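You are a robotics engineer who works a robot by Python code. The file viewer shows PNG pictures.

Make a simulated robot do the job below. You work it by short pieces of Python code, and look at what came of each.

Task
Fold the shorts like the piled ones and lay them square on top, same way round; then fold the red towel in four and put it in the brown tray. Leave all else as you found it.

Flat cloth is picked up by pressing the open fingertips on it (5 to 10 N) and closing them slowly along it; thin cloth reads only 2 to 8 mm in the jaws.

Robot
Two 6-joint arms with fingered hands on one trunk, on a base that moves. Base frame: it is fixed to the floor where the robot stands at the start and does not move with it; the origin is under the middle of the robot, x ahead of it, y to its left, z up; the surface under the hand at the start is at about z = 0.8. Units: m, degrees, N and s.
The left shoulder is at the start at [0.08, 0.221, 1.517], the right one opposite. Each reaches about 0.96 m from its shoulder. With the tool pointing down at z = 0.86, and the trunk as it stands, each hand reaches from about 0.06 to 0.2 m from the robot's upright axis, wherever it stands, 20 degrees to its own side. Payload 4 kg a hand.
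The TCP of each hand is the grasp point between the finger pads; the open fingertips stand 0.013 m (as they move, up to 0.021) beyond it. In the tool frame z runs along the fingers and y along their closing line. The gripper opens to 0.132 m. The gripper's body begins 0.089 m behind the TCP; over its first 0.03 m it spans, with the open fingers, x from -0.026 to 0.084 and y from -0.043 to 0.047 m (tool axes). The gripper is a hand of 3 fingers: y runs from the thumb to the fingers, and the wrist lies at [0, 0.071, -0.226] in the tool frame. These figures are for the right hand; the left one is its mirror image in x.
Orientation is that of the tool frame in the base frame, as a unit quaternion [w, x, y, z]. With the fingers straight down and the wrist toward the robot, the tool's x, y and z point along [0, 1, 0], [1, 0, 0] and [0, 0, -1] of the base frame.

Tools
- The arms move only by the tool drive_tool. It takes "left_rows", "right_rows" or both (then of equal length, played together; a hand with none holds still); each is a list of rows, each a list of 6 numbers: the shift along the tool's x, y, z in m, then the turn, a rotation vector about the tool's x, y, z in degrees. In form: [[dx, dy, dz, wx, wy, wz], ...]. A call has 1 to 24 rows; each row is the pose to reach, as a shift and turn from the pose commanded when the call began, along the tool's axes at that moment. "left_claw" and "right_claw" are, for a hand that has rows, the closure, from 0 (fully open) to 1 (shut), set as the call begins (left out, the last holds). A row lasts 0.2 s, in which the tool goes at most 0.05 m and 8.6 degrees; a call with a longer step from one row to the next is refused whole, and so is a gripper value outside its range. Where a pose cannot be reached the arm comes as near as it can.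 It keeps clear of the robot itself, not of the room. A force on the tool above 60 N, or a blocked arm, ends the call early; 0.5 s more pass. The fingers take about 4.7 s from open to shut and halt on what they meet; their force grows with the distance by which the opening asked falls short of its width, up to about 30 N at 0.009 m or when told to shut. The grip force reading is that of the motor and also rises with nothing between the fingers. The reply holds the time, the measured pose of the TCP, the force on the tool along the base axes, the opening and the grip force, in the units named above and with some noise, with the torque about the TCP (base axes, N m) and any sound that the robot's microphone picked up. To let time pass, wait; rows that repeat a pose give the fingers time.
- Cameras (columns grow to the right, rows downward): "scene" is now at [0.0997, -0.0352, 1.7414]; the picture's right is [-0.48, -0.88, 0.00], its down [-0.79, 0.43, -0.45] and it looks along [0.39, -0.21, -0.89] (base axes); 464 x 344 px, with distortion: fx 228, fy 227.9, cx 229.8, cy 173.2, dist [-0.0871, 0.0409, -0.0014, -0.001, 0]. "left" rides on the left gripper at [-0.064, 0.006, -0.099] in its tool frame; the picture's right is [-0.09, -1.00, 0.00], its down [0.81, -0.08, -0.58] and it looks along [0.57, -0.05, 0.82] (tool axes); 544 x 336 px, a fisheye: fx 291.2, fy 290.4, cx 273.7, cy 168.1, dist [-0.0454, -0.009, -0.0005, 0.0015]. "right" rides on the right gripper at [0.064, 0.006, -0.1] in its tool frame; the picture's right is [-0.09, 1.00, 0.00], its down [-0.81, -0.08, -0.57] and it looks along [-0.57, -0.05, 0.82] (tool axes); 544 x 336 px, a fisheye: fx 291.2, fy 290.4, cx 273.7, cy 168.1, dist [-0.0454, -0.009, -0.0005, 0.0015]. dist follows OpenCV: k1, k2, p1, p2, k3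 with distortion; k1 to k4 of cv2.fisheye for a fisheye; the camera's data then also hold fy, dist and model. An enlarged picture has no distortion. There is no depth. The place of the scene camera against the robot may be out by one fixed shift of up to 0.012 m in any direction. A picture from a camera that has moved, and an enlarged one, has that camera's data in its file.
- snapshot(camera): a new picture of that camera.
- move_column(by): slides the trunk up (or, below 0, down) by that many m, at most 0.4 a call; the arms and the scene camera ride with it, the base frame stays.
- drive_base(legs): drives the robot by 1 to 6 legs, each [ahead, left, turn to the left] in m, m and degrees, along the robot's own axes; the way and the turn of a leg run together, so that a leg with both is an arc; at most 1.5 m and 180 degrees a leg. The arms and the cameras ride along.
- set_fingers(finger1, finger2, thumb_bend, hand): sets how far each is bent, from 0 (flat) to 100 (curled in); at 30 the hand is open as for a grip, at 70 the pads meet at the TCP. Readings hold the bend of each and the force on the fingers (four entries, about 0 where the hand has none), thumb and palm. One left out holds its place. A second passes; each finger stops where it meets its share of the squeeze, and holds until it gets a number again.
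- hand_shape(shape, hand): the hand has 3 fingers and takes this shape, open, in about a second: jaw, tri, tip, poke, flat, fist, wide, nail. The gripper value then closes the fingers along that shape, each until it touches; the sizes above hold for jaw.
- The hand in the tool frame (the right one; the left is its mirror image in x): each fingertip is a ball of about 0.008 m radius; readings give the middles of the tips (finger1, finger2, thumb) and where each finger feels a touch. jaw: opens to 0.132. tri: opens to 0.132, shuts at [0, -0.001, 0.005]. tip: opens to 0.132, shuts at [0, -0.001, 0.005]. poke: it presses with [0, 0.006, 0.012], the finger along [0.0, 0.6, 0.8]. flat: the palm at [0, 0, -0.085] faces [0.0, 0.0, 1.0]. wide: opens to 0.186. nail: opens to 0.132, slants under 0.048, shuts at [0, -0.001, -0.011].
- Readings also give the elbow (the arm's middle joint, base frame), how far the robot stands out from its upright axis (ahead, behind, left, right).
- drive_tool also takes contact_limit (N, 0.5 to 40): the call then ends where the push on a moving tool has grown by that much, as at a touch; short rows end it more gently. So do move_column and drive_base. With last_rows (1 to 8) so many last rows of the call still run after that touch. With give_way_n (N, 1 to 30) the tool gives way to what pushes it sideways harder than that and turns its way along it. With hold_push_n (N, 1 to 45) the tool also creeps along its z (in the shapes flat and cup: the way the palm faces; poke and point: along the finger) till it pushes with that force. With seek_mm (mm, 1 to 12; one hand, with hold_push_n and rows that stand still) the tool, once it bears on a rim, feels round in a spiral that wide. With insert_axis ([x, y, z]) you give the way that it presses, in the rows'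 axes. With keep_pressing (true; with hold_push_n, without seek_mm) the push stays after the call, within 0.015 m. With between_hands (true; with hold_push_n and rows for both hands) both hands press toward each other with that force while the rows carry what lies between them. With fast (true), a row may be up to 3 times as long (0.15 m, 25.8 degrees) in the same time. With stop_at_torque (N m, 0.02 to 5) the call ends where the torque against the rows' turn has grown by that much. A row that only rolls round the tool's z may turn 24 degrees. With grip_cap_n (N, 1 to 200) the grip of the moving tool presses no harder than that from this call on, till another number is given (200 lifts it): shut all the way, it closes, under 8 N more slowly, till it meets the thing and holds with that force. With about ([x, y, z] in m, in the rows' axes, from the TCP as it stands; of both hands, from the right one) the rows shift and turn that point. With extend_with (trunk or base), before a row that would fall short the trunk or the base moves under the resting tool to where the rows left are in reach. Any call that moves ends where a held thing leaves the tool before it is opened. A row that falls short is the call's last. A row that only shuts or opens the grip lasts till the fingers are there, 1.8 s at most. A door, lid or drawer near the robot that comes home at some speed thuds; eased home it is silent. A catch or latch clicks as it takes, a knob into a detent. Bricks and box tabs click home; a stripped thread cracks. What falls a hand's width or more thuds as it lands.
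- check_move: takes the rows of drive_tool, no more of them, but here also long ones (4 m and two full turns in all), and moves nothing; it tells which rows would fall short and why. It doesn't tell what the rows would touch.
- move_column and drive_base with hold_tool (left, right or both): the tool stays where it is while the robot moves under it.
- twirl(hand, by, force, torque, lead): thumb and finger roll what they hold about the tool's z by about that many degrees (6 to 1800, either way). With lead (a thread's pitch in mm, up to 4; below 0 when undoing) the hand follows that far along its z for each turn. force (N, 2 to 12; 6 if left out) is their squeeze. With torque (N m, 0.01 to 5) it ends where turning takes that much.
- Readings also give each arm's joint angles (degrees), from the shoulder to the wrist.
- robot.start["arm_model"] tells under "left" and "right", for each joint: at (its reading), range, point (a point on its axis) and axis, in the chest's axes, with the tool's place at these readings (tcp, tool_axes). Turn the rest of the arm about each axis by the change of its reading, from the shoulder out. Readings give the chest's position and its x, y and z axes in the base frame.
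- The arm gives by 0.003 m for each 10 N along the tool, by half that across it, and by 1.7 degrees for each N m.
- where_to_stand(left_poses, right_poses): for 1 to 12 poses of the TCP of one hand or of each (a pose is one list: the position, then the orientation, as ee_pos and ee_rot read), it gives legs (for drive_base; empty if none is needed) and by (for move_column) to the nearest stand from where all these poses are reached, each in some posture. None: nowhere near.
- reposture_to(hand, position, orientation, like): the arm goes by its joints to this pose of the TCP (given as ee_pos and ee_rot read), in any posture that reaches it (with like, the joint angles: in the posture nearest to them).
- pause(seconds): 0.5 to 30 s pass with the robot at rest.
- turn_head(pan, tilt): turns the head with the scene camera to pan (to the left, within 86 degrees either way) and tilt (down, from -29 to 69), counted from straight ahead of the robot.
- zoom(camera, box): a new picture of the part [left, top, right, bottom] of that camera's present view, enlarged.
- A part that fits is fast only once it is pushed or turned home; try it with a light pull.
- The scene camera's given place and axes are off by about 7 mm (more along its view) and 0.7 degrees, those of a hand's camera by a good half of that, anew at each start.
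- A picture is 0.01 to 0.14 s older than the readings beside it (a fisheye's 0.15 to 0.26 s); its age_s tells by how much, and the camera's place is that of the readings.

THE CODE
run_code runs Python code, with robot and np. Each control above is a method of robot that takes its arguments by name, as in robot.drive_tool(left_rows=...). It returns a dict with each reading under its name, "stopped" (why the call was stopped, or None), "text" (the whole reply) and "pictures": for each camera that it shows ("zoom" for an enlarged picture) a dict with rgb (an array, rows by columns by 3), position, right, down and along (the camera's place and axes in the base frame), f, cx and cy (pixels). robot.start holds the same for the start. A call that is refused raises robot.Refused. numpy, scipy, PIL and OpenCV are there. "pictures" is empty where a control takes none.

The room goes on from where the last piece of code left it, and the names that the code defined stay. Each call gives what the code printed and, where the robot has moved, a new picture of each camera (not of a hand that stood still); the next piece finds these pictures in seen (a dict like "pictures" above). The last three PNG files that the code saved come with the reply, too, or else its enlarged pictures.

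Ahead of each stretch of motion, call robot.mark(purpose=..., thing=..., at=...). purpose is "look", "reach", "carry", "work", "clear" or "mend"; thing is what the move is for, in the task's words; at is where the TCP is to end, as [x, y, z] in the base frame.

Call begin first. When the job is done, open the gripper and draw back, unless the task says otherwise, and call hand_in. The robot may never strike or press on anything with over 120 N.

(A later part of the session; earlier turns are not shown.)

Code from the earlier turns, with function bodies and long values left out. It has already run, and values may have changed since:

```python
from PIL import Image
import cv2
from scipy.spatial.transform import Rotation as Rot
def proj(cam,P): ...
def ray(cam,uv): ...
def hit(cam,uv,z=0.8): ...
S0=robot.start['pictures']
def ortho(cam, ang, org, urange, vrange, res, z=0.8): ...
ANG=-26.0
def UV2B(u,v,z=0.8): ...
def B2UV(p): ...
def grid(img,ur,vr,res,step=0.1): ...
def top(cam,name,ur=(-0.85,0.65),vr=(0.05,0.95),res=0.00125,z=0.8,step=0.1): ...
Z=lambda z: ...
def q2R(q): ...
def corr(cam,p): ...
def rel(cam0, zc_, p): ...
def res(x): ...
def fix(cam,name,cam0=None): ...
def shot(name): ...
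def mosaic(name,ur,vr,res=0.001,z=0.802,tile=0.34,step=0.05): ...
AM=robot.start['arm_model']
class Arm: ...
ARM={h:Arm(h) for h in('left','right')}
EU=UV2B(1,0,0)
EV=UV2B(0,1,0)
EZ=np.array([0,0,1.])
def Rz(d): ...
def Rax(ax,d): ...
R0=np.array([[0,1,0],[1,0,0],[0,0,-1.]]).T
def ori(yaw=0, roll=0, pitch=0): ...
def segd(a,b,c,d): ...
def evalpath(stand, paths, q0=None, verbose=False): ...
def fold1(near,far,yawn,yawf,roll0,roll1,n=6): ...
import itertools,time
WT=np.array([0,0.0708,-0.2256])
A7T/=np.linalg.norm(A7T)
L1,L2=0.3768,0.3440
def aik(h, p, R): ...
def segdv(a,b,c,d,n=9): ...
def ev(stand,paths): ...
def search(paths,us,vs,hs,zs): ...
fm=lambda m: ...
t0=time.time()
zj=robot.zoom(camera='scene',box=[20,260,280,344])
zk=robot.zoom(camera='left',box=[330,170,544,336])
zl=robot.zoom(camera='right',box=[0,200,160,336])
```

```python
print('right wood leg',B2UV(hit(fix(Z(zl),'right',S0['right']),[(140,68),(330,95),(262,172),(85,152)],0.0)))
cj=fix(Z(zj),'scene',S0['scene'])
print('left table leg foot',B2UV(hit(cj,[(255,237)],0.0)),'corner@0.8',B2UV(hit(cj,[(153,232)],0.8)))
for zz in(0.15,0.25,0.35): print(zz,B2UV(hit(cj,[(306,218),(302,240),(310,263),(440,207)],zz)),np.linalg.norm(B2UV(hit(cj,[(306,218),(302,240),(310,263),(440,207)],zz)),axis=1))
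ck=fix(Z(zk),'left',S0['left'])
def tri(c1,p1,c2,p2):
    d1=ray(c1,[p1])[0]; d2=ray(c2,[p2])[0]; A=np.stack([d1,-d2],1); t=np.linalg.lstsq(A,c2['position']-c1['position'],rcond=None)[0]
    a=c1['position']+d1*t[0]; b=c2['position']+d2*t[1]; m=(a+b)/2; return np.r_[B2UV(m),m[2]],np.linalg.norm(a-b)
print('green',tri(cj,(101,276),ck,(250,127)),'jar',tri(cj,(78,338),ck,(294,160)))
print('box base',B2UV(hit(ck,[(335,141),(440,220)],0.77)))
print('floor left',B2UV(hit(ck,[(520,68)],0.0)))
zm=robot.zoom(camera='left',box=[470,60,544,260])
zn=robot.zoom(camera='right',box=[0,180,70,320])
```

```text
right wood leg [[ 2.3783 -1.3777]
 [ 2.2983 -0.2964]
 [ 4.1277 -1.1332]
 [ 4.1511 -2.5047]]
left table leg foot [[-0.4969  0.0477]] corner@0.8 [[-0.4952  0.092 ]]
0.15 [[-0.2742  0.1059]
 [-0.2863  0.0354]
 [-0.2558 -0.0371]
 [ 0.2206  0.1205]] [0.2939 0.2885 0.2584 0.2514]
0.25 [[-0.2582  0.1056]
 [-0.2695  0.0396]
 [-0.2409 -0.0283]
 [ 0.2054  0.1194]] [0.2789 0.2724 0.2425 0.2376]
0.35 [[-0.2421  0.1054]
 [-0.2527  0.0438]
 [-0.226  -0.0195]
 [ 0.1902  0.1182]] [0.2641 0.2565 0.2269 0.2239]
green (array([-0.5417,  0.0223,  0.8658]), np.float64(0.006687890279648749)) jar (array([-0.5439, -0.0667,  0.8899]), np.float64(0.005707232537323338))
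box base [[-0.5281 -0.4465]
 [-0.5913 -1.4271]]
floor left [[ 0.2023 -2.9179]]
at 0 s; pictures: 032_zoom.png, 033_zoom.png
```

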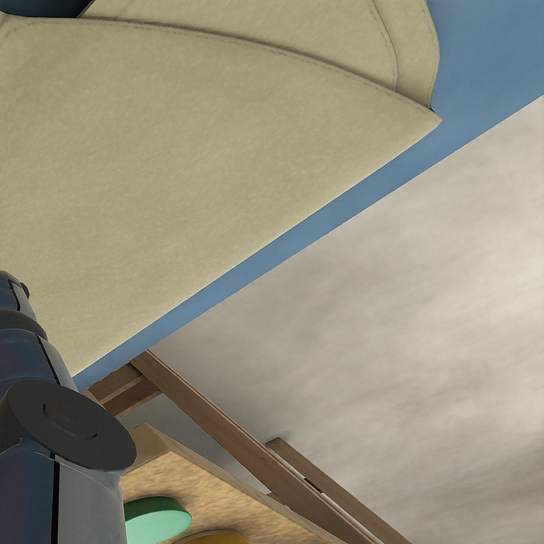

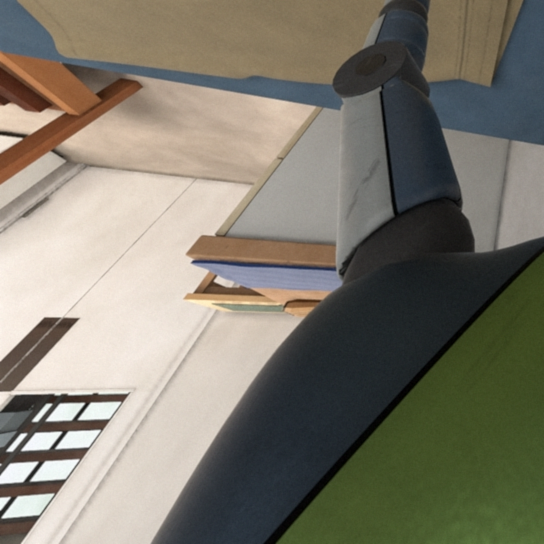

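```python
def aik(h,p,R):
    sg=1 if h=='left' else -1
    S=np.array([0.0743,0.221*sg,0.0]); W=p+R@WT; d=W-S
    yaw=np.arctan2(d[...,1],d[...,0]); r=np.hypot(d[...,0],d[...,1]); D=np.hypot(r,d[...,2])
    Dc=np.clip(D,0.1,L1+L2-1e-4)
    el=np.arctan2(d[...,2],r); a1=np.arccos(np.clip((L1**2+Dc**2-L2**2)/(2*L1*Dc),-1,1)); a2=np.arccos(np.clip((L2**2+Dc**2-L1**2)/(2*L2*Dc),-1,1))
    e1=el-a1; e2=el+a2; e3=e2+np.radians(6.4)
    hv=np.stack([np.cos(yaw),np.sin(yaw),0*yaw],-1); lv=np.stack([-np.sin(yaw),np.cos(yaw),0*yaw],-1)
    E=S+L1*(hv*np.cos(e1)[...,None]+EZ*np.sin(e1)[...,None])
    f=hv*np.cos(e3)[...,None]+EZ*np.sin(e3)[...,None]; dn=np.cross(lv,f)
    a7=R@A7T; c=(a7*f).sum(-1); q6=np.degrees(np.arccos(np.clip(c,-1,1)))
    q5=np.degrees(np.arctan2((a7*lv).sum(-1),(a7*dn).sum(-1)))
    ax6=np.cross(f,a7); ax6/=np.linalg.norm(ax6,axis=-1,keepdims=True)+1e-9
    X=R[...,:,0]; q7=np.degrees(np.arctan2((np.cross(ax6,X)*a7).sum(-1),(ax6*X).sum(-1)))
    return dict(D=D,yaw=np.degrees(yaw),q2=np.degrees(e1)+84,q4=np.degrees(e2-e1)+12,q5=q5,q6=q6,q7=q7,S=S+0*W,E=E,W=W,T=p)
def f1part(near,far,yn,yf,rolls,thn,thf):
    P={near:[],far:[]}
    for r,a,b in zip(rolls,np.radians(thn),np.radians(thf)):
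        P[near].append((UV2B(0.138-0.29*np.cos(a),0.24,0.815+0.22*np.sin(a)),ori(yn,r)))
        P[far].append((UV2B(0.138-0.175*np.cos(b),0.665,0.815+0.135*np.sin(b)),ori(yf,r)))
    return P
US=np.arange(-0.1,0.61,0.05); VS=[0,-0.05,-0.1,-0.15]; HS=[-60,-45,-30,-15,0,15,30,45,60]; ZS=[1.3,1.38,1.45,1.52]
t0=time.time()
for near,far,yn,yf,r1 in [('left','right',90,90,30),('right','left',90,90,30),('right','left',-90,90,30),('left','right',90,-90,15),('right','left',-90,-90,15)]:
    bA=search(f1part(near,far,yn,yf,[0,0,0],[0,30,60],[0,25,45]),US,VS,HS,ZS)
    bB=search(f1part(near,far,yn,yf,[0,r1/2,r1],[120,150,180],[135,155,180]),US,VS,HS,ZS)
    print(near,yn,yf,r1)
    for b in bA[:2]+bB[:2]: print('   ',round(b[0],2),np.round(b[1],2),fm(b[2]))
print(time.time()-t0)
```

```text
left 90 90 30
    0.21 [ 0.05  0.   30.    1.45] {'reach': 0.0, 'q6': 2.64, 'yaw': 57.61, 'q7': 46.11, 'q5': 122.49, 'sing': 94.5, 'arms': 0.19, 'body': 0.22}
    0.02 [ 0.05 -0.05 45.    1.45] {'reach': 0.01, 'q6': 5.39, 'yaw': 50.37, 'q7': 52.7, 'q5': 122.22, 'sing': 94.54, 'arms': 0.16, 'body': 0.2}
    -1.6 [ 0.3  -0.15 45.    1.45] {'reach': -0.03, 'q6': 14.12, 'yaw': 23.82, 'q7': 48.09, 'q5': 124.72, 'sing': 58.85, 'arms': 0.1, 'body': 0.15}
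    -1.96 [ 0.2  -0.1  15.    1.45] {'reach': -0.04, 'q6': 20.86, 'yaw': 34.43, 'q7': 27.65, 'q5': 126.37, 'sing': 55.6, 'arms': 0.14, 'body': 0.17}
right 90 90 30
    -2.07 [ -0.1   -0.15 -45.     1.45] {'reach': -0.02, 'q6': -5.92, 'yaw': 28.11, 'q7': 74.85, 'q5': 119.54, 'sing': 64.52, 'arms': 0.09, 'body': 0.15}
    -2.1 [ -0.1   -0.1  -45.     1.52] {'reach': -0.03, 'q6': -2.08, 'yaw': 25.23, 'q7': 77.18, 'q5': 116.86, 'sing': 59.4, 'arms': 0.11, 'body': 0.14}
    -0.11 [ -0.05   0.   -60.     1.38] {'reach': -0.0, 'q6': -0.07, 'yaw': 59.49, 'q7': 37.82, 'q5': 120.37, 'sing': 67.63, 'arms': 0.26, 'body': 0.22}
    -0.39 [  0.     0.   -60.     1.45] {'reach': -0.01, 'q6': 4.23, 'yaw': 52.41, 'q7': 42.99, 'q5': 121.03, 'sing': 56.93, 'arms': 0.22, 'body': 0.21}
right -90 90 30
    0.06 [-0.1   0.    0.    1.38] {'reach': 0.0, 'q6': 1.4, 'yaw': 56.33, 'q7': 30.03, 'q5': 122.67, 'sing': 66.89, 'arms': 0.19, 'body': 0.21}
    0.01 [-0.05  0.    0.    1.38] {'reach': 0.01, 'q6': 6.35, 'yaw': 50.31, 'q7': 23.61, 'q5': 124.0, 'sing': 68.93, 'arms': 0.17, 'body': 0.2}
    0.01 [  0.15  -0.05 -60.     1.45] {'reach': 0.01, 'q6': 0.04, 'yaw': 50.73, 'q7': 55.81, 'q5': 107.04, 'sing': 74.94, 'arms': 0.2, 'body': 0.2}
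    -0.02 [  0.2   -0.15 -60.     1.38] {'reach': -0.0, 'q6': 2.53, 'yaw': 44.79, 'q7': 58.98, 'q5': 101.51, 'sing': 76.74, 'arms': 0.16, 'body': 0.2}
left 90 -90 15
    0.81 [ 0.   -0.05 15.    1.38] {'reach': 0.02, 'q6': 4.64, 'yaw': 62.65, 'q7': 31.34, 'q5': 122.53, 'sing': 74.86, 'arms': 0.2, 'body': 0.22}
    0.72 [ 0.1   0.   30.    1.45] {'reach': 0.04, 'q6': 3.61, 'yaw': 66.94, 'q7': 52.34, 'q5': 121.55, 'sing': 67.3, 'arms': 0.25, 'body': 0.23}
    -1.5 [ 0.3  -0.15 15.    1.3 ] {'reach': -0.03, 'q6': -5.58, 'yaw': 48.95, 'q7': 29.22, 'q5': 107.52, 'sing': 77.15, 'arms': 0.12, 'body': 0.2}
    -1.61 [ 0.3  -0.15 30.    1.38] {'reach': -0.02, 'q6': 5.37, 'yaw': 38.53, 'q7': 42.7, 'q5': 106.78, 'sing': 76.36, 'arms': 0.1, 'body': 0.17}
right -90 -90 15
    -0.26 [ -0.1    0.   -15.     1.38] {'reach': 0.0, 'q6': -1.28, 'yaw': 48.5, 'q7': 34.4, 'q5': 120.94, 'sing': 74.63, 'arms': 0.16, 'body': 0.2}
    -0.6 [ -0.1   -0.05 -30.     1.38] {'reach': 0.02, 'q6': -3.02, 'yaw': 45.04, 'q7': 42.45, 'q5': 118.59, 'sing': 80.1, 'arms': 0.13, 'body': 0.19}
    -0.82 [  0.15  -0.1  -60.     1.38] {'reach': -0.02, 'q6': -4.1, 'yaw': 50.35, 'q7': 58.81, 'q5': 112.3, 'sing': 100.31, 'arms': 0.15, 'body': 0.21}
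    -0.89 [  0.2   -0.1  -60.     1.38] {'reach': 0.01, 'q6': -0.77, 'yaw': 44.56, 'q7': 55.15, 'q5': 110.82, 'sing': 103.59, 'arms': 0.12, 'body': 0.19}
7.052676677703857
at 0 s; pictures: none, as the robot has not moved
```

```python
from scipy.optimize import differential_evolution
ST={'r':robot.start}
def pose(h,r=None):
    r=r or ST['r']; return np.array(r[h+'_ee_pos']),q2R(r[h+'_ee_rot'])
def R2q(R):
    x,y,z,w=Rot.from_matrix(R).as_quat(); return [w,x,y,z]
def torows(h,path,p0R0=None):
    p0,Ra=p0R0 or pose(h)
    return [[float(a) for a in np.r_[Ra.T@(p-p0),np.degrees(Rot.from_matrix(Ra.T@R).as_rotvec())]] for p,R in path]
def cur_stand(r=None):
    r=r or ST['r']; x,y,hd=r['robot x, y, heading']; uv=B2UV(np.array([x,y,0])); return (uv[0],uv[1],hd-ANG,r['chest position'][2])
def emulate(stand,paths):
    # test poses as they would be from another stand, by mapping them onto the present one
    cs=cur_stand(); c1=UV2B(stand[0],stand[1],stand[3]); R1=Rz(ANG+stand[2]); c0=UV2B(cs[0],cs[1],cs[3]); Rr=Rz(ANG+cs[2])
    T=Rr@R1.T; kw={}
    for h,path in paths.items(): kw[h+'_rows']=torows(h,[(c0+T@(p-c1),T@R) for p,R in path])
    return robot.check_move(**kw)
print(cur_stand())
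def ev2(stand,paths):
    sc,m,O=ev(stand,paths)
    sc=min(m['reach']/0.015,m['q6']/4,m['yaw']/5,m['q7']/8,m['q5']/8,(m['sing']-10)/8,(m['arms']-0.13)/0.025,(m['body']-0.16)/0.025)
    sc=min(sc,(np.hypot(stand[0]-0.44,stand[1]-0.16)-0.33)/0.02)
    return sc,m,O
def build(x,near,far):
    A=(x[0],x[1],x[2],x[3]); B=(x[4],x[5],x[6],x[3])
    PA={};PB={}
    for h,o,(r,v,hm) in((near,x[7:14],(0.295,0.235,0.22)),(far,x[14:21],(0.18,0.67,0.14))):
        y0=o[0]; um=x[21]
        Rs=ori(y0); Rm=ori(y0+o[1],o[2],o[3]); Re=ori(y0+o[4],o[5],o[6])
        ps=UV2B(0.138-r,v,0.812); pm=UV2B(0.138+um*r,v,0.812+hm); pe=UV2B(0.138+r,v,0.825)
        mid=lambda Ra,Rb:Ra@cv2.Rodrigues(cv2.Rodrigues(Ra.T@Rb)[0]*0.5)[0]
        PA[h]=[(ps,Rs),((ps+pm)/2+EZ*0.02,mid(Rs,Rm)),(pm,Rm)]; PB[h]=[(pm,Rm),((pe+pm)/2+EZ*0.02,mid(Rm,Re)),(pe,Re)]
    return A,B,PA,PB
def cost(x,near,far):
    A,B,PA,PB=build(x,near,far)
    a=ev2(A,PA)[0]; b=ev2(B,PB)[0]
    return -min(a,b)-0.05*(a+b)+0.004*abs(A[2]-B[2])+0.5*np.hypot(A[0]-B[0],A[1]-B[1])
t0=time.time(); RES={}
for near,far,yn,yf in [('right','left',-90,90),('left','right',90,-90),('left','right',90,90),('right','left',90,90)]:
    hb=lambda y:[(y-30,y+30),(-25,25),(-15,45),(-35,35),(-25,25),(15,50),(-30,35)]
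    bnds=[(-0.12,0.5),(-0.2,0),(-70,70),(1.33,1.58),(-0.12,0.6),(-0.3,0),(-70,70)]+hb(yn)+hb(yf)+[(-0.4,0.4)]
    r=differential_evolution(cost,bnds,args=(near,far),popsize=4,maxiter=130,seed=1,polish=False,tol=0)
    A,B,PA,PB=build(r.x,near,far); RES[(near,yn,yf)]=r.x
    print(near,yn,yf,round(r.fun,2),np.round(A,2),np.round(B,2),np.round(r.x[7:14]),np.round(r.x[14:21]),round(r.x[21],2)); print('  ',fm(ev2(A,PA)[1]));print('  ',fm(ev2(B,PB)[1]),time.time()-t0)
```

```text
(np.float64(0.002799492595160025), np.float64(0.002700526098678587), 25.8, 1.5167)
right -90 90 -2.01 [ -0.12  -0.05 -12.38   1.33] [  0.08  -0.03 -40.94   1.33] [-110.  -24.   32.   27.  -12.   21.   30.] [106.   8.  -1.  17. -23.  32.  16.] 0.21
   {'reach': 0.03, 'q6': 8.46, 'yaw': 53.75, 'q7': 20.26, 'q5': 72.44, 'sing': 52.43, 'arms': 0.18, 'body': 0.21}
   {'reach': 0.04, 'q6': 16.46, 'yaw': 78.27, 'q7': 26.29, 'q5': 88.31, 'sing': 71.12, 'arms': 0.21, 'body': 0.23} 19.5933940410614
left 90 -90 -0.25 [ 0.13 -0.07 36.8   1.39] [ 0.15 -0.05  6.95  1.39] [111.  15.  -0.  25. -11.  28.  -2.] [-96.  -9.  25.  22. -16.  17.  -3.] -0.35
   {'reach': 0.03, 'q6': 17.07, 'yaw': 54.75, 'q7': 32.79, 'q5': 105.54, 'sing': 67.07, 'arms': 0.22, 'body': 0.21}
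   {'reach': 0.01, 'q6': 24.95, 'yaw': 32.52, 'q7': 5.34, 'q5': 106.36, 'sing': 57.57, 'arms': 0.14, 'body': 0.17} 39.64513063430786
left 90 90 -0.26 [ 0.18 -0.07 55.05  1.39] [ 0.26 -0.13 24.66  1.39] [102.  -8.  -6.  17.  -3.  36.  -1.] [106.   3.  40.   7.  -8.  40.   5.] -0.33
   {'reach': 0.01, 'q6': 4.5, 'yaw': 58.54, 'q7': 61.84, 'q5': 112.65, 'sing': 93.7, 'arms': 0.19, 'body': 0.22}
   {'reach': 0.01, 'q6': 1.56, 'yaw': 30.93, 'q7': 22.72, 'q5': 108.22, 'sing': 68.98, 'arms': 0.15, 'body': 0.18} 65.60929918289185
right 90 90 -0.45 [ -0.12  -0.12 -23.61   1.35] [  0.01  -0.01 -41.38   1.35] [118.  16.  20.  23.  -5.  34. -16.] [115.  13.  12.  18.  -9.  29.  21.] 0.11
   {'reach': 0.01, 'q6': 5.38, 'yaw': 39.03, 'q7': 10.63, 'q5': 123.23, 'sing': 47.22, 'arms': 0.14, 'body': 0.17}
   {'reach': 0.04, 'q6': 9.53, 'yaw': 56.7, 'q7': 16.49, 'q5': 143.03, 'sing': 61.77, 'arms': 0.21, 'body': 0.21} 88.08119702339172
at 0 s; pictures: none, as the robot has not moved
```

```python
def cost1(y):
    x=np.r_[y[:4],y[:3],y[4:]]; return cost(x,'right','left')
hb=lambda y:[(y-30,y+30),(-25,25),(-15,45),(-35,35),(-30,30),(10,50),(-30,40)]
bnds=[(-0.13,0.3),(-0.2,0),(-70,30),(1.28,1.58)]+hb(-90)+hb(90)+[(-0.01,0.01)]
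r=differential_evolution(cost1,bnds,popsize=5,maxiter=200,seed=2,polish=False,tol=0)
x1=np.r_[r.x[:4],r.x[:3],r.x[4:]]
A,B,PA,PB=build(x1,'right','left'); print(r.fun,np.round(A,3),np.round(x1[7:14]),np.round(x1[14:21])); print(fm(ev2(A,PA)[1]),fm(ev2(B,PB)[1]))
c=emulate(A,{h:PA[h]+PB[h][1:] for h in PA}); print(c['text'])
```

```text
-0.6688872483660984 [  0.196  -0.112 -18.914   1.382] [-100.   14.   38.   21.    1.   11.   35.] [119.  -5.   4. -11.  -1.  14.  33.]
{'reach': 0.01, 'q6': 28.12, 'yaw': 31.09, 'q7': 25.61, 'q5': 104.71, 'sing': 43.76, 'arms': 0.14, 'body': 0.17} {'reach': 0.03, 'q6': 28.12, 'yaw': 66.25, 'q7': 43.81, 'q5': 100.98, 'sing': 30.39, 'arms': 0.2, 'body': 0.21}
right hand would fall short: row 1, 2, 3, 4, 5 (row 1: joint 5 at its end (1 is at the shoulder); short by 0.895 m and 81.0 degrees; another posture of the arm reaches the last pose; with extend_with the robot looks for a place from which the rows are in reach)
left fingertips at the last pose, as now bent (base frame): [[0.738, 0.196, 0.963], [0.723, 0.183, 0.949], [0.829, 0.078, 0.96]]
right fingertips at the last pose, as now bent (base frame): [[0.43, -0.184, 0.943], [0.41, -0.184, 0.931], [0.392, -0.043, 0.978]]
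at 0 s; pictures: scene
```

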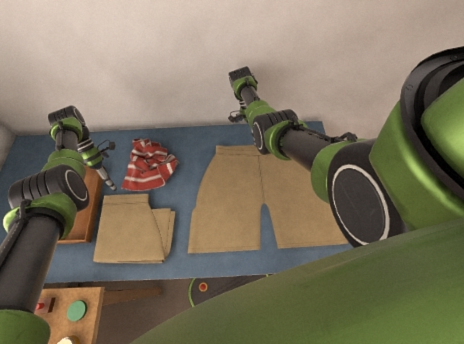

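```python
def jik(h,p,R):
    o=aik(h,p,R); s=1 if h=='left' else -1
    q0=np.radians([s*o['yaw'],o['q2'],0,max(o['q4'],15),-s*o['q5'],-o['q6'],-s*o['q7']])
    q,e,P=ARM[h].ik(p,R,q0,20); return q,e
def chest(stand): return UV2B(stand[0],stand[1],stand[3]),Rz(ANG+stand[2])
def leadin(h,stand,p,R,n=8,q_from=None):
    c,Rc=chest(stand); q1,e=jik(h,Rc.T@(p-c),Rc.T@R); q0=np.radians(ST['r'][h+'_joint angles']) if q_from is None else q_from
    out=[]
    for t in np.linspace(0,1,n+1)[1:]:
        pp,RR,_,_=ARM[h].fk(q0+(q1-q0)*t); out.append((c+Rc@pp,Rc@RR))
    out[-1]=(p,R)
    return out
def emu(stand,paths,n=8):
    P={h:leadin(h,stand,*paths[h][0],n=n)+paths[h][1:] for h in paths}
    return emulate(stand,P)['text'].split('left fingertips')[0].split('right fingertips')[0]
print(emu(A,{h:PA[h]+PB[h][1:] for h in PA}))
A2,B2,PA2,PB2=build(RES[('right',-90,90)],'right','left')
print(emu(A2,PA2)); print(emu(B2,PB2))
```

```text
left hand would fall short: row 9 (row 9: the arm would meet the other arm; short by 0.127 m and 8.0 degrees; another posture of the arm reaches the last pose; with extend_with the robot looks for a place from which the rows are in reach)
right hand would fall short: row 7, 8, 9 (row 7: the arm would meet the other arm; short by 0.078 m and 8.0 degrees; another posture of the arm reaches the last pose; with extend_with the robot looks for a place from which the rows are in reach)

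right hand would fall short: row 9, 10 (row 9: joint 3 at its end (1 is at the shoulder); short by 0.034 m and 4.0 degrees; another posture of the arm reaches the last pose; with extend_with the robot looks for a place from which the rows are in reach)

right hand would fall short: row 8 (row 8: joint 3 at its end (1 is at the shoulder); short by 0.02 m and 3.0 degrees; another posture of the arm reaches the last pose; with extend_with the robot looks for a place from which the rows are in reach)
at 0 s; pictures: scene
```

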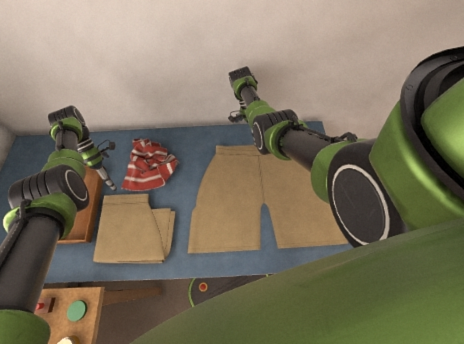

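```python
def ev2(stand,paths):
    sc,m,O=ev(stand,paths)
    m['q4']=min((147-o['q4']).min() for o in O.values()); m['q2']=min((o['q2']+66).min() for o in O.values())
    m['elbz']=min(o['E'][:,2].min() for o in O.values())+stand[3]
    sc=min(m['reach']/0.015,m['q6']/4,m['yaw']/5,m['q7']/8,m['q5']/8,(m['sing']-10)/8,(m['arms']-0.16)/0.02,(m['body']-0.16)/0.025,m['q4']/4,m['q2']/4)
    sc=min(sc,(np.hypot(stand[0]-0.44,stand[1]-0.16)-0.33)/0.02)
    return sc,m,O
hb=lambda y:[(y-25,y+25),(-20,20),(-15,40),(-30,30),(-20,20),(20,50),(-25,30)]
bnds=[(-0.11,0.3),(-0.2,0),(-70,40),(1.33,1.58),(-0.11,0.4),(-0.3,0),(-70,20)]+hb(-90)+hb(90)+[(-0.3,0.3)]
for seed in(1,2):
    r=differential_evolution(cost,bnds,args=('right','left'),popsize=4,maxiter=220,seed=seed,polish=False,tol=0)
    A,B,PA,PB=build(r.x,'right','left'); RES[seed]=r.x
    print(round(r.fun,2),np.round(A,2),np.round(B,2),np.round(r.x[7:14]),np.round(r.x[14:21]),round(r.x[21],2)); print('  ',fm(ev2(A,PA)[1]));print('  ',fm(ev2(B,PB)[1]))
    print(emu(A,PA),emu(B,PB))
```

```text
-1.68 [ -0.11  -0.05 -17.33   1.38] [  0.05  -0.05 -43.58   1.38] [-107.  -20.   38.   29.  -15.   30.   19.] [98. -1. -9. 17.  5. 21. 17.] 0.28
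   {'reach': 0.02, 'q6': 8.13, 'yaw': 50.05, 'q7': 27.24, 'q5': 68.75, 'sing': 54.12, 'arms': 0.19, 'body': 0.2, 'q4': 8.07, 'q2': 39.29, 'elbz': 1.0}
   {'reach': 0.05, 'q6': 11.42, 'yaw': 81.82, 'q7': 37.58, 'q5': 82.81, 'sing': 60.96, 'arms': 0.24, 'body': 0.24, 'q4': 13.66, 'q2': 51.07, 'elbz': 1.0}
right hand would fall short: row 10 (row 10: the arm would meet the robot's body; short by 0.15 m and 21.0 degrees; another posture of the arm reaches the last pose; with extend_with the robot looks for a place from which the rows are in reach)
 every row is in reach

-1.42 [ -0.11  -0.04 -21.18   1.41] [  0.19  -0.14 -33.99   1.41] [-96. -16.  30.   9.  -7.  28. -10.] [ 98.  -2. -13.  -5.  19.  23.  29.] -0.13
   {'reach': 0.03, 'q6': 6.81, 'yaw': 48.73, 'q7': 42.21, 'q5': 85.19, 'sing': 68.07, 'arms': 0.19, 'body': 0.2, 'q4': 11.57, 'q2': 49.04, 'elbz': 1.03}
   {'reach': 0.03, 'q6': 7.7, 'yaw': 50.77, 'q7': 29.56, 'q5': 97.13, 'sing': 37.04, 'arms': 0.19, 'body': 0.2, 'q4': 33.71, 'q2': 72.3, 'elbz': 1.04}
every row is in reach
 left hand would fall short: row 1 (row 1: joint 5 at its end (1 is at the shoulder); short by 0.021 m and 8.0 degrees; another posture of the arm reaches the last pose; with extend_with the robot looks for a place from which the rows are in reach)
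at 0 s; pictures: scene
```

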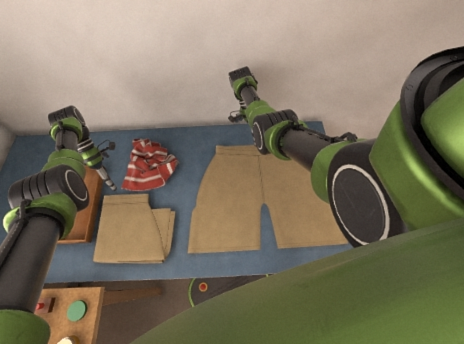

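```python
from scipy.interpolate import PchipInterpolator as PCH
def foldpose(h,t):
    # t 0..1
    if h=='right': u0,u1,v,H=-0.150,0.418,0.236,0.225; o=PCH([0,.45,1],[[-95,0,0],[-108,28,8],[-100,32,-5]])(t)
    else: u0,u1,v,H=-0.035,0.300,0.670,0.135; o=PCH([0,.45,1],[[95,0,0],[95,-8,3],[100,28,22]])(t)
    hh=PCH([0,.1,.3,.5,.7,.9,1],[0,.3,.78,1,.78,.3,0])(t)
    return UV2B(u0+(u1-u0)*t,v,0.816+0.012*t+H*hh),ori(*o)
TA=np.linspace(0,.45,6); TB=np.linspace(.45,1,7)
PA={h:[foldpose(h,t) for t in TA] for h in('left','right')}; PB={h:[foldpose(h,t) for t in TB] for h in('left','right')}
def search2(paths,us,vs,hs,zs,n=5):
    L=[(ev2(st,paths)[0],st) for st in itertools.product(us,vs,hs,zs)]; L.sort(key=lambda x:-x[0])
    for s,st in L[:n]: print(round(s,2),np.round(st,3),fm(ev2(st,paths)[1]))
    return L
L=search2(PA,[-0.1,-0.08,-0.05,0],[0,-0.03,-0.06,-0.09],range(-35,0,5),[1.38,1.41,1.44])
L=search2(PB,np.arange(0,0.3,0.04),[0,-0.03,-0.06,-0.09,-0.12,-0.15],range(-55,-10,5),[1.41])
```

```text
1.42 [ -0.1   -0.06 -25.     1.41] {'reach': 0.02, 'q6': 6.41, 'yaw': 48.24, 'q7': 46.06, 'q5': 87.07, 'sing': 69.72, 'arms': 0.19, 'body': 0.2, 'q4': 14.73, 'q2': 53.71, 'elbz': 1.03}
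1.22 [ -0.08  -0.03 -20.     1.44] {'reach': 0.02, 'q6': 7.34, 'yaw': 45.79, 'q7': 41.76, 'q5': 88.81, 'sing': 64.89, 'arms': 0.2, 'body': 0.19, 'q4': 11.25, 'q2': 43.62, 'elbz': 1.06}
1.19 [ -0.1   -0.03 -25.     1.44] {'reach': 0.03, 'q6': 5.49, 'yaw': 45.55, 'q7': 46.25, 'q5': 87.72, 'sing': 67.28, 'arms': 0.2, 'body': 0.19, 'q4': 14.46, 'q2': 47.11, 'elbz': 1.06}
1.13 [ -0.1   -0.06 -30.     1.44] {'reach': 0.02, 'q6': 8.7, 'yaw': 45.24, 'q7': 50.84, 'q5': 89.34, 'sing': 67.7, 'arms': 0.2, 'body': 0.19, 'q4': 21.21, 'q2': 55.21, 'elbz': 1.06}
1.02 [ -0.08  -0.03 -15.     1.41] {'reach': 0.02, 'q6': 4.07, 'yaw': 48.57, 'q7': 37.05, 'q5': 85.82, 'sing': 68.26, 'arms': 0.19, 'body': 0.2, 'q4': 4.94, 'q2': 41.65, 'elbz': 1.03}
-0.02 [  0.28  -0.15 -25.     1.41] {'reach': 0.01, 'q6': 17.95, 'yaw': 47.89, 'q7': 24.61, 'q5': 93.25, 'sing': 48.97, 'arms': 0.16, 'body': 0.2, 'q4': 32.43, 'q2': 67.27, 'elbz': 1.04}
-0.24 [  0.24  -0.12 -20.     1.41] {'reach': -0.0, 'q6': 10.89, 'yaw': 53.47, 'q7': 23.13, 'q5': 92.37, 'sing': 44.68, 'arms': 0.16, 'body': 0.21, 'q4': 22.43, 'q2': 59.65, 'elbz': 1.03}
-0.27 [  0.12  -0.12 -35.     1.41] {'reach': -0.0, 'q6': 2.12, 'yaw': 60.48, 'q7': 36.2, 'q5': 90.42, 'sing': 42.5, 'arms': 0.16, 'body': 0.22, 'q4': 26.93, 'q2': 69.66, 'elbz': 1.04}
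-0.3 [  0.04  -0.09 -50.     1.41] {'reach': -0.0, 'q6': -0.39, 'yaw': 61.28, 'q7': 43.42, 'q5': 88.45, 'sing': 54.06, 'arms': 0.16, 'body': 0.22, 'q4': 31.23, 'q2': 74.02, 'elbz': 1.04}
-0.33 [  0.04  -0.09 -45.     1.41] {'reach': 0.01, 'q6': -1.3, 'yaw': 64.99, 'q7': 42.27, 'q5': 88.21, 'sing': 49.3, 'arms': 0.17, 'body': 0.23, 'q4': 27.97, 'q2': 71.46, 'elbz': 1.04}
at 0 s; pictures: none, as the robot has not moved
```

```python
HH=PCH([0,.1,.3,.5,.7,.9,1],[0,.3,.78,1,.78,.3,0])
GEO={'right':[-0.150,0.418,0.236,0.225],'left':[-0.035,0.300,0.670,0.135]}
def fpath(h,o,ts,tm=0.45):
    u0,u1,v,H=GEO[h]; K=np.array([[o[0],0,0],[o[0]+o[1],o[2],o[3]],[o[0]+o[4],o[5],o[6]]])
    out=[]
    for t in ts:
        a=[np.interp(t,[0,tm,1],K[:,i]) for i in range(3)]
        out.append((UV2B(u0+(u1-u0)*t,v,0.816+0.012*t+H*float(HH(t))),ori(*a)))
    return out
def build2(x):
    A=(x[0],x[1],x[2],x[3]); B=(x[4],x[5],x[6],x[3]); O={'right':x[7:14],'left':x[14:21]}
    PA={h:fpath(h,O[h],[0,.15,.3,.45]) for h in O}; PB={h:fpath(h,O[h],[.45,.6,.8,1]) for h in O}
    return A,B,PA,PB
def cost2(x):
    A,B,PA,PB=build2(x); a=ev2(A,PA)[0]; b=ev2(B,PB)[0]
    return -min(a,b)-0.05*(a+b)+0.004*abs(A[2]-B[2])+0.5*np.hypot(A[0]-B[0],A[1]-B[1])
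hb=lambda y:[(y-15,y+15),(-20,20),(-15,35),(-25,25),(-15,15),(25,50),(-20,30)]
bnds=[(-0.10,0),(-0.12,-0.01),(-40,0),(1.38,1.48),(0,0.4),(-0.2,-0.01),(-60,0)]+hb(-90)+hb(90)
for seed in(1,2):
    r=differential_evolution(cost2,bnds,popsize=4,maxiter=170,seed=seed,polish=False,tol=0)
    A,B,PA,PB=build2(r.x); RES['d%d'%seed]=r.x
    print(round(r.fun,2),np.round(A,2),np.round(B,2),np.round(r.x[7:14]),np.round(r.x[14:21])); print('  ',fm(ev2(A,PA)[1]));print('  ',fm(ev2(B,PB)[1]))
    print(emu(A,PA),emu(B,PB))
```

```text
-1.44 [ -0.1   -0.06 -22.51   1.39] [  0.1   -0.05 -26.68   1.39] [-102.  -16.   33.   17.  -15.   32.   23.] [ 90.  -6. -11.  -3.   7.  26.  27.]
   {'reach': 0.02, 'q6': 15.9, 'yaw': 48.18, 'q7': 36.05, 'q5': 84.21, 'sing': 71.33, 'arms': 0.19, 'body': 0.2, 'q4': 8.33, 'q2': 49.25, 'elbz': 1.01}
   {'reach': 0.02, 'q6': 10.98, 'yaw': 65.96, 'q7': 30.19, 'q5': 86.08, 'sing': 52.4, 'arms': 0.19, 'body': 0.21, 'q4': 6.48, 'q2': 46.28, 'elbz': 1.01}
every row is in reach
 left hand would fall short: row 1, 2 (row 1: joint 5 at its end (1 is at the shoulder); short by 0.015 m and 10.0 degrees; another posture of the arm reaches the last pose; with extend_with the robot looks for a place from which the rows are in reach)

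-1.47 [ -0.1   -0.04 -21.65   1.42] [  0.09  -0.05 -32.92   1.42] [-92. -16.  33.  11. -10.  26.  29.] [97. -1. -9. -7. 13. 28. 28.]
   {'reach': 0.02, 'q6': 6.24, 'yaw': 48.61, 'q7': 47.21, 'q5': 80.88, 'sing': 67.65, 'arms': 0.19, 'body': 0.2, 'q4': 12.27, 'q2': 48.39, 'elbz': 1.04}
   {'reach': 0.03, 'q6': 9.38, 'yaw': 66.93, 'q7': 30.13, 'q5': 88.15, 'sing': 44.53, 'arms': 0.19, 'body': 0.23, 'q4': 14.64, 'q2': 51.13, 'elbz': 1.04}
every row is in reach
 left hand would fall short: row 1 (row 1: joint 5 at its end (1 is at the shoulder); short by 0.02 m and 12.0 degrees; another posture of the arm reaches the last pose; with extend_with the robot looks for a place from which the rows are in reach)
at 0 s; pictures: scene
```

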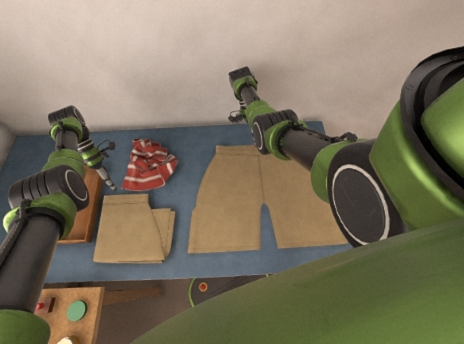

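```python
XF=RES['d2']; OO={'right':XF[7:14],'left':XF[14:21]}
def show(r):
    ST['r']=r
    print('t',r['clock'],'stopped',r['stopped'],'stand',np.round(cur_stand(r),3))
    for h in('left','right'):
        p,R=pose(h,r); print(' ',h,'uvz',np.round(np.r_[B2UV(p),p[2]],4),'F',r[h+'_ft_force'],'w',r[h+'_width'],'grip',r[h+'_finger_force'],'q',np.round(r[h+'_joint angles']))
    return r
def leg_to(u,v,hd):
    x,y,h0=ST['r']['robot x, y, heading']; d=Rz(-h0)@(UV2B(u,v,0)-np.array([x,y,0])); th=hd+ANG-h0
    s=np.sinc(np.radians(th)/2/np.pi); c=Rz(-th/2)@d/s
    return [float(c[0]),float(c[1]),float(th)]
lg=leg_to(-0.095,-0.04,-22); print(lg)
robot.mark(purpose='reach',thing='shorts',at=list(UV2B(-0.035,0.67,0.96)))
r=show(robot.drive_base(legs=[lg])); print(r['text'])
```

```text
[-0.040601742901277285, 0.1020966258160008, -47.8]
t 2.8 stopped None stand [ -0.097  -0.042 -21.4     1.517]
  left uvz [-0.0453  0.6372  0.9645] F [0.0, -0.2, -0.2] w 0.132 grip 0.0 q [  -2.   52.    0.   24.    1. -116.    2.]
  right uvz [0.4675 0.3692 0.9146] F [0.2, -0.1, -0.3] w 0.132 grip 0.2 q [  15.   40.    0.   37.  -10. -116.  -16.]
clock: 2.8
left_ee_pos: [0.5926, -0.2386, 0.9645]
left_ee_rot: [-0.004, 0.932, 0.362, 0.0]
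left_ft_force: [0.0, -0.2, -0.2]
left_torque: [0.04, 0.01, -0.01]
left_width: 0.132
left_finger_force: 0.0
left_shape: jaw
left_bend: [30.0, 30.0, 30.0]
left_finger forces: [0.0, 0.1, 0.2, 0.0, 0.1, 0.1]
left_fingertips: [[-0.0116, 0.0745, 0.0048], [0.0122, 0.074, 0.0056], [-0.0005, -0.0753, 0.0039]]
left_joint angles: [-1.5, 51.9, 0.0, 23.5, 1.0, -115.6, 1.6]
left_elbow: [0.427, -0.045, 1.315]
right_ee_pos: [0.1269, -0.582, 0.9146]
right_ee_rot: [-0.001, 0.932, 0.362, 0.0]
right_ft_force: [0.2, -0.1, -0.3]
right_torque: [0.01, 0.02, 0.0]
right_width: 0.132
right_finger_force: 0.2
right_shape: jaw
right_bend: [30.0, 30.0, 30.0]
right_finger forces: [0.0, 0.0, 0.1, 0.0, 0.0, 0.1]
right_fingertips: [[0.0117, 0.0741, 0.0049], [-0.0117, 0.0744, 0.0044], [0.0004, -0.0753, 0.0043]]
right_joint angles: [14.6, 40.3, 0.0, 37.0, -10.3, -115.9, -15.8]
right_elbow: [0.02, -0.343, 1.255]
trunk travel left (down, up): [-0.769, 0.071]
robot x, y, heading: [0.0052, 0.1057, -47.4]
stands out: [0.78, 0.29, 0.29, 0.42]
chest position: [0.0053, 0.0996, 1.5167]
chest axes: [[0.6757, -0.7371, -0.0042], [0.7372, 0.6757, 0.0006], [0.0024, -0.0035, 1.0]]
head pan, tilt: [-28.5, 63.2]
at 3 s; pictures: scene, right, left
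```

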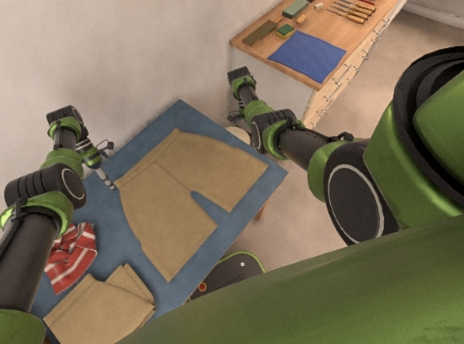

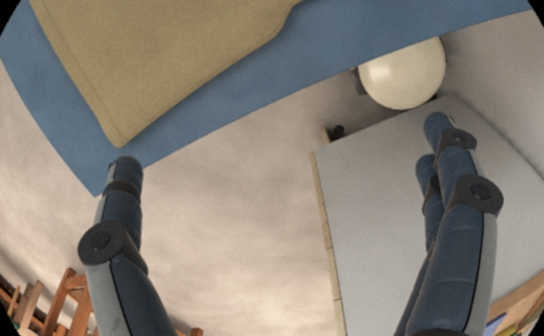

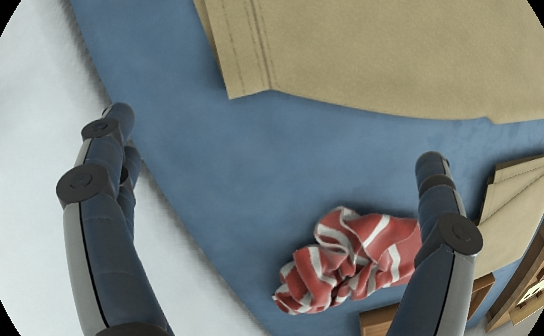

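```python
print('leg foot',B2UV(hit(fix(seen['scene'],'scene'),[(257,221)],0.0)))
S1=dict(seen)
M1=mosaic('m1.png',(-0.55,0.55),(0.08,0.86),0.001)
top(fix(S1['left'],'left'),'tl.png',(-0.55,0.25),(0.2,0.86),0.001,0.802,0.05)
top(fix(S1['right'],'right'),'tr.png',(0.2,0.6),(0.08,0.6),0.001,0.802,0.05);
```

```text
leg foot [[0.422  0.1534]]
at 3 s; pictures: m1.png, tl.png, tr.png
```

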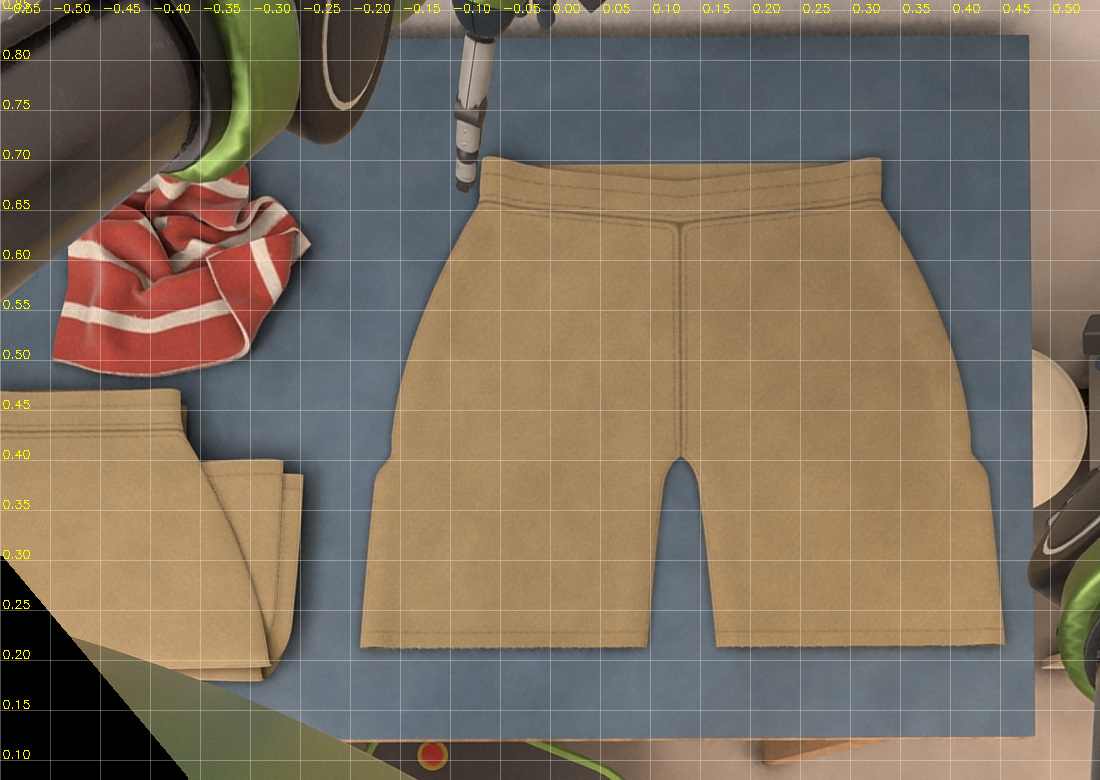

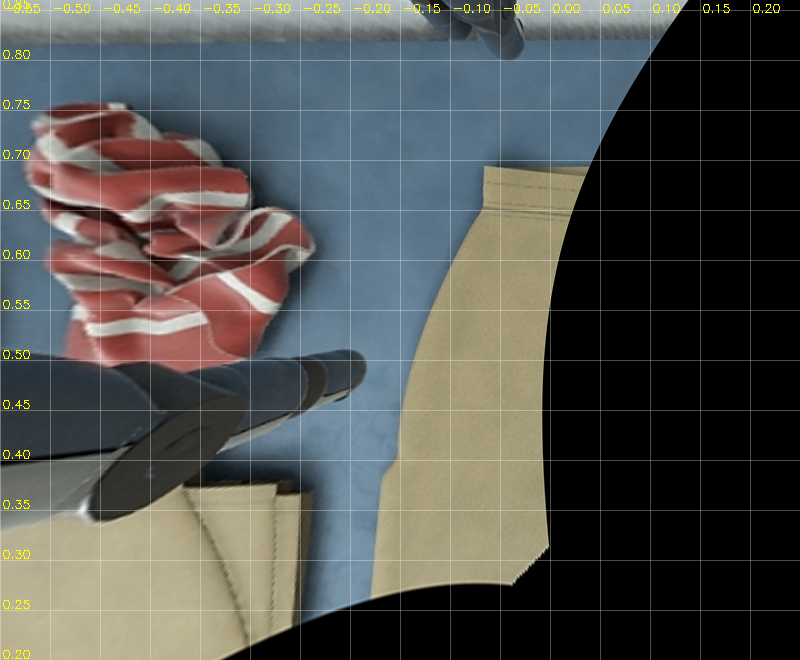

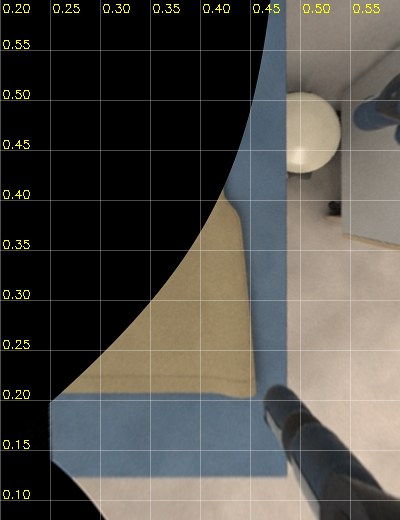

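```python
from scipy.spatial.transform import Slerp
def dense(way,n=200):
    # way: list of (p,R); smooth positions, slerp rotations, parameter = index
    k=np.arange(len(way)); s=np.linspace(0,k[-1],n); P=np.array([w[0] for w in way])
    pp=PCH(k,P)(s) if len(way)>2 else P[0]+(P[1]-P[0])*s[:,None]
    RR=Slerp(k,Rot.from_matrix([w[1] for w in way]))(s)
    return pp,RR
def plan(paths,vmax=0.04,wmax=7.5,ease=True,start=None,nmin=2):
    D={h:dense([(start or {}).get(h) or pose(h)]+list(paths[h])) for h in paths}
    c=np.zeros(199)
    for pp,RR in D.values():
        c=np.maximum(c,np.maximum(np.linalg.norm(np.diff(pp,axis=0),axis=1)/vmax,np.degrees((RR[1:]*RR[:-1].inv()).magnitude())/wmax))
    cum=np.r_[0,np.cumsum(c+1e-9)]; T=cum[-1]
    n=max(nmin,int(np.ceil(T+(1.0 if ease else 0))))
    w=np.ones(n)
    if ease and n>=3: w[0]=w[-1]=0.5
    s=np.cumsum(w)/w.sum()*T; idx=np.interp(s,cum,np.arange(200))
    out={}
    for h,(pp,RR) in D.items():
        P=np.stack([np.interp(idx,np.arange(200),pp[:,i]) for i in range(3)],1); R=Slerp(np.arange(200),RR)(np.clip(idx,0,199)).as_matrix()
        out[h]=list(zip(P,R))
    return out
def chk(pl):
    n=len(next(iter(pl.values()))); ii=np.unique(np.round(np.linspace(0,n-1,min(n,24))).astype(int))
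    t=robot.check_move(**{h+'_rows':torows(h,[pl[h][i] for i in ii]) for h in pl})['text']
    return t.split('left fingertips')[0].split('right fingertips')[0].strip()
def run(pl,claw=None,check=True,**kw):
    n=len(next(iter(pl.values())))
    if check:
        t=chk(pl)
        if 'every row' not in t: print('NOT RUN:',t); return None
    k=int(np.ceil(n/24)); b=np.round(np.linspace(0,n,k+1)).astype(int)
    for j in range(k):
        a={h+'_rows':torows(h,pl[h][b[j]:b[j+1]]) for h in pl}
        if claw and j==0:
            for h in claw: a[h+'_claw']=claw[h]
        r=robot.drive_tool(**a,**kw); ST['r']=r
        if r['stopped']: break
    return show(r)
cs=cur_stand()
gl=(UV2B(-0.036,0.670,0.96),ori(OO['left'][0])); gr=(UV2B(-0.153,0.237,0.96),ori(OO['right'][0]))
wl=leadin('left',cs,*gl,n=4)
wr=[(UV2B(0.33,0.33,0.94),ori(-40,5,8)),(UV2B(0.17,0.29,0.96),ori(-58,8,10)),(UV2B(0.0,0.26,0.97),ori(-76,5,5)),gr]
pl=plan({'left':wl,'right':wr},vmax=0.047,wmax=8.2); print(len(pl['left']),chk(pl))
print([np.round(np.r_[B2UV(p),p[2]],3) for p,R in wl])
print(fm(ev2(cs,pl)[1]))
```

```text
17 right hand would fall short: row 1, 2, 3, 4, 5, 6, 7, 8, 9, 10, 11, 12, 13, 14, 15, 16, 17 (row 1: joint 5 at its end (1 is at the shoulder); short by 0.017 m and 3.0 degrees; another posture of the arm reaches the last pose; with extend_with the robot looks for a place from which the rows are in reach)
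[array([-0.057,  0.672,  0.955]), array([-0.062,  0.689,  0.95 ]), array([-0.058,  0.685,  0.95 ]), array([-0.036,  0.67 ,  0.96 ])]
{'reach': -0.01, 'q6': -17.23, 'yaw': 48.52, 'q7': 42.77, 'q5': 118.6, 'sing': 74.8, 'arms': 0.16, 'body': 0.2, 'q4': 32.92, 'q2': 56.03, 'elbz': 1.14}
at 3 s; pictures: scene
```

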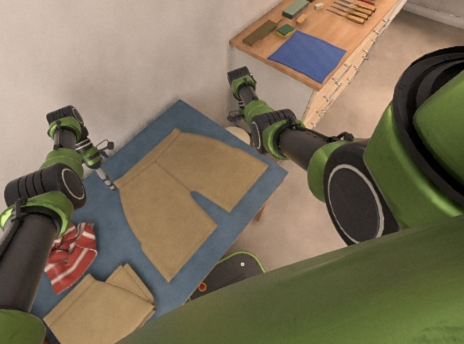

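```python
wr=leadin('right',cs,*gr,n=6)
print([np.round(np.r_[B2UV(p),p[2]],3) for p,R in wr])
pl=plan({'left':wl,'right':wr},vmax=0.047,wmax=8.2); print(len(pl['left']),chk(pl))
print(fm(ev2(cs,pl)[1]))
```

```text
[array([0.382, 0.439, 0.905]), array([0.28 , 0.476, 0.904]), array([0.165, 0.473, 0.909]), array([0.048, 0.43 , 0.917]), array([-0.061,  0.349,  0.932]), array([-0.153,  0.237,  0.96 ])]
18 every row is in reach
{'reach': -0.01, 'q6': 2.78, 'yaw': 48.52, 'q7': 42.77, 'q5': 126.8, 'sing': 74.8, 'arms': 0.16, 'body': 0.2, 'q4': 40.54, 'q2': 63.08, 'elbz': 1.14}
at 3 s; pictures: scene
```

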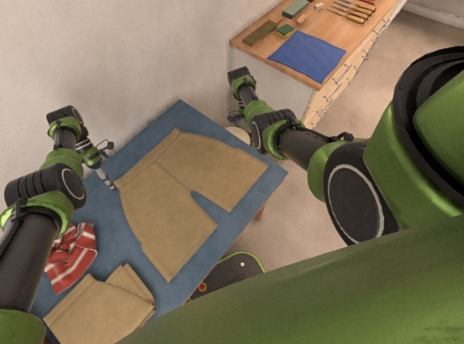

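```python
robot.mark(purpose='reach',thing='shorts',at=list(UV2B(-0.153,0.237,0.863)))
r=run(pl,claw={'left':0.62,'right':0.62},check=False)
if not r['stopped']: r=show(robot.move_column(by=-0.097))
print(r['left_fingertips'],r['right_fingertips'],r['left_bend'])
```

```text
t 7.7 stopped None stand [ -0.097  -0.042 -21.4     1.517]
  left uvz [-0.0382  0.6672  0.9623] F [0.2, 0.1, -0.1] w 0.0499 grip 0.2 q [  5.  31.   0.  61.  37. -77. 110.]
  right uvz [-0.1544  0.2352  0.961 ] F [-0.1, -0.4, -0.2] w 0.0495 grip 0.0 q [-60.  -3.   0. 107.  30. -78. 130.]
t 9.3 stopped None stand [ -0.097  -0.042 -21.4     1.419]
  left uvz [-0.0386  0.6664  0.8654] F [-0.2, -0.2, 0.4] w 0.0499 grip 0.1 q [  5.  31.   0.  62.  37. -77. 110.]
  right uvz [-0.1542  0.235   0.8649] F [-0.2, -0.4, -0.9] w 0.0495 grip 0.0 q [-60.  -3.   0. 107.  30. -78. 130.]
[[-0.0122, 0.0323, 0.005], [0.0117, 0.0319, 0.0043], [-0.0003, -0.034, 0.0047]] [[0.0117, 0.0327, 0.0047], [-0.0124, 0.0328, 0.005], [-0.0001, -0.0333, 0.0035]] [55.0, 55.0, 55.0]
at 9 s; pictures: scene, right, left
```

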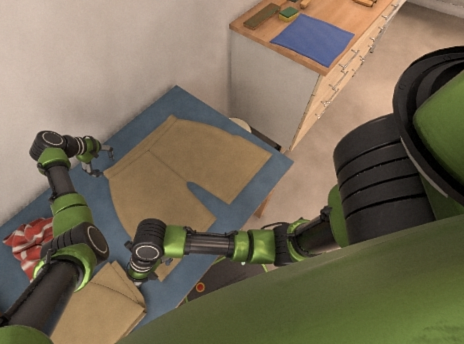

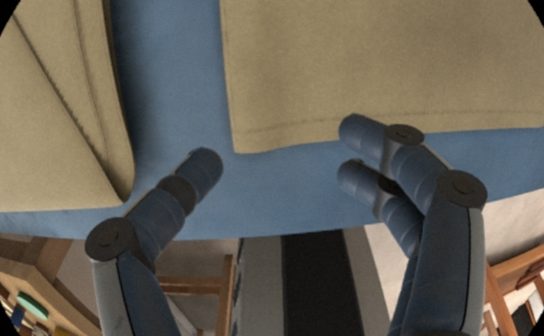

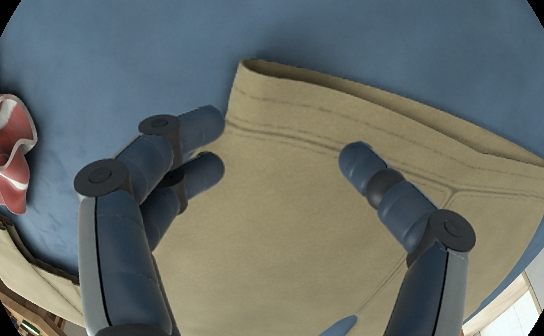

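```python
def tips(h,r=None):
    r=r or ST['r']; p,R=pose(h,r); T=p+np.array(r[h+'_fingertips'])@R.T; return np.c_[B2UV(T),T[:,2]]
def handtop(h,name,half=0.12,z=0.803,cam=None,ctr=None,res=0.0004):
    cam=fix(cam or shot(h),h); p,_=pose(h); c=B2UV(p) if ctr is None else ctr
    ur=(c[0]-half,c[0]+half); vr=(c[1]-half,c[1]+half)
    im=grid(ortho(cam,ANG,(0,0),ur,vr,res,z),ur,vr,res,0.02)
    for t in tips(h): cv2.circle(im,(int((t[0]-ur[0])/res),int((vr[1]-t[1])/res)),int(0.008/res),(255,0,0),1)
    if name: Image.fromarray(im).save(name)
    return im
a=handtop('left',None); b=handtop('right',None); Image.fromarray(np.hstack([a[:600,:600],b[:600,:600]])).save('h.png')
print(tips('left'),tips('right'))
```

```text
[[-0.0721  0.6745  0.8602]
 [-0.0687  0.6508  0.861 ]
 [-0.0048  0.671   0.8608]] [[-0.1213  0.246   0.8603]
 [-0.1217  0.2219  0.86  ]
 [-0.1875  0.2356  0.8613]]
at 9 s; pictures: h.png
```

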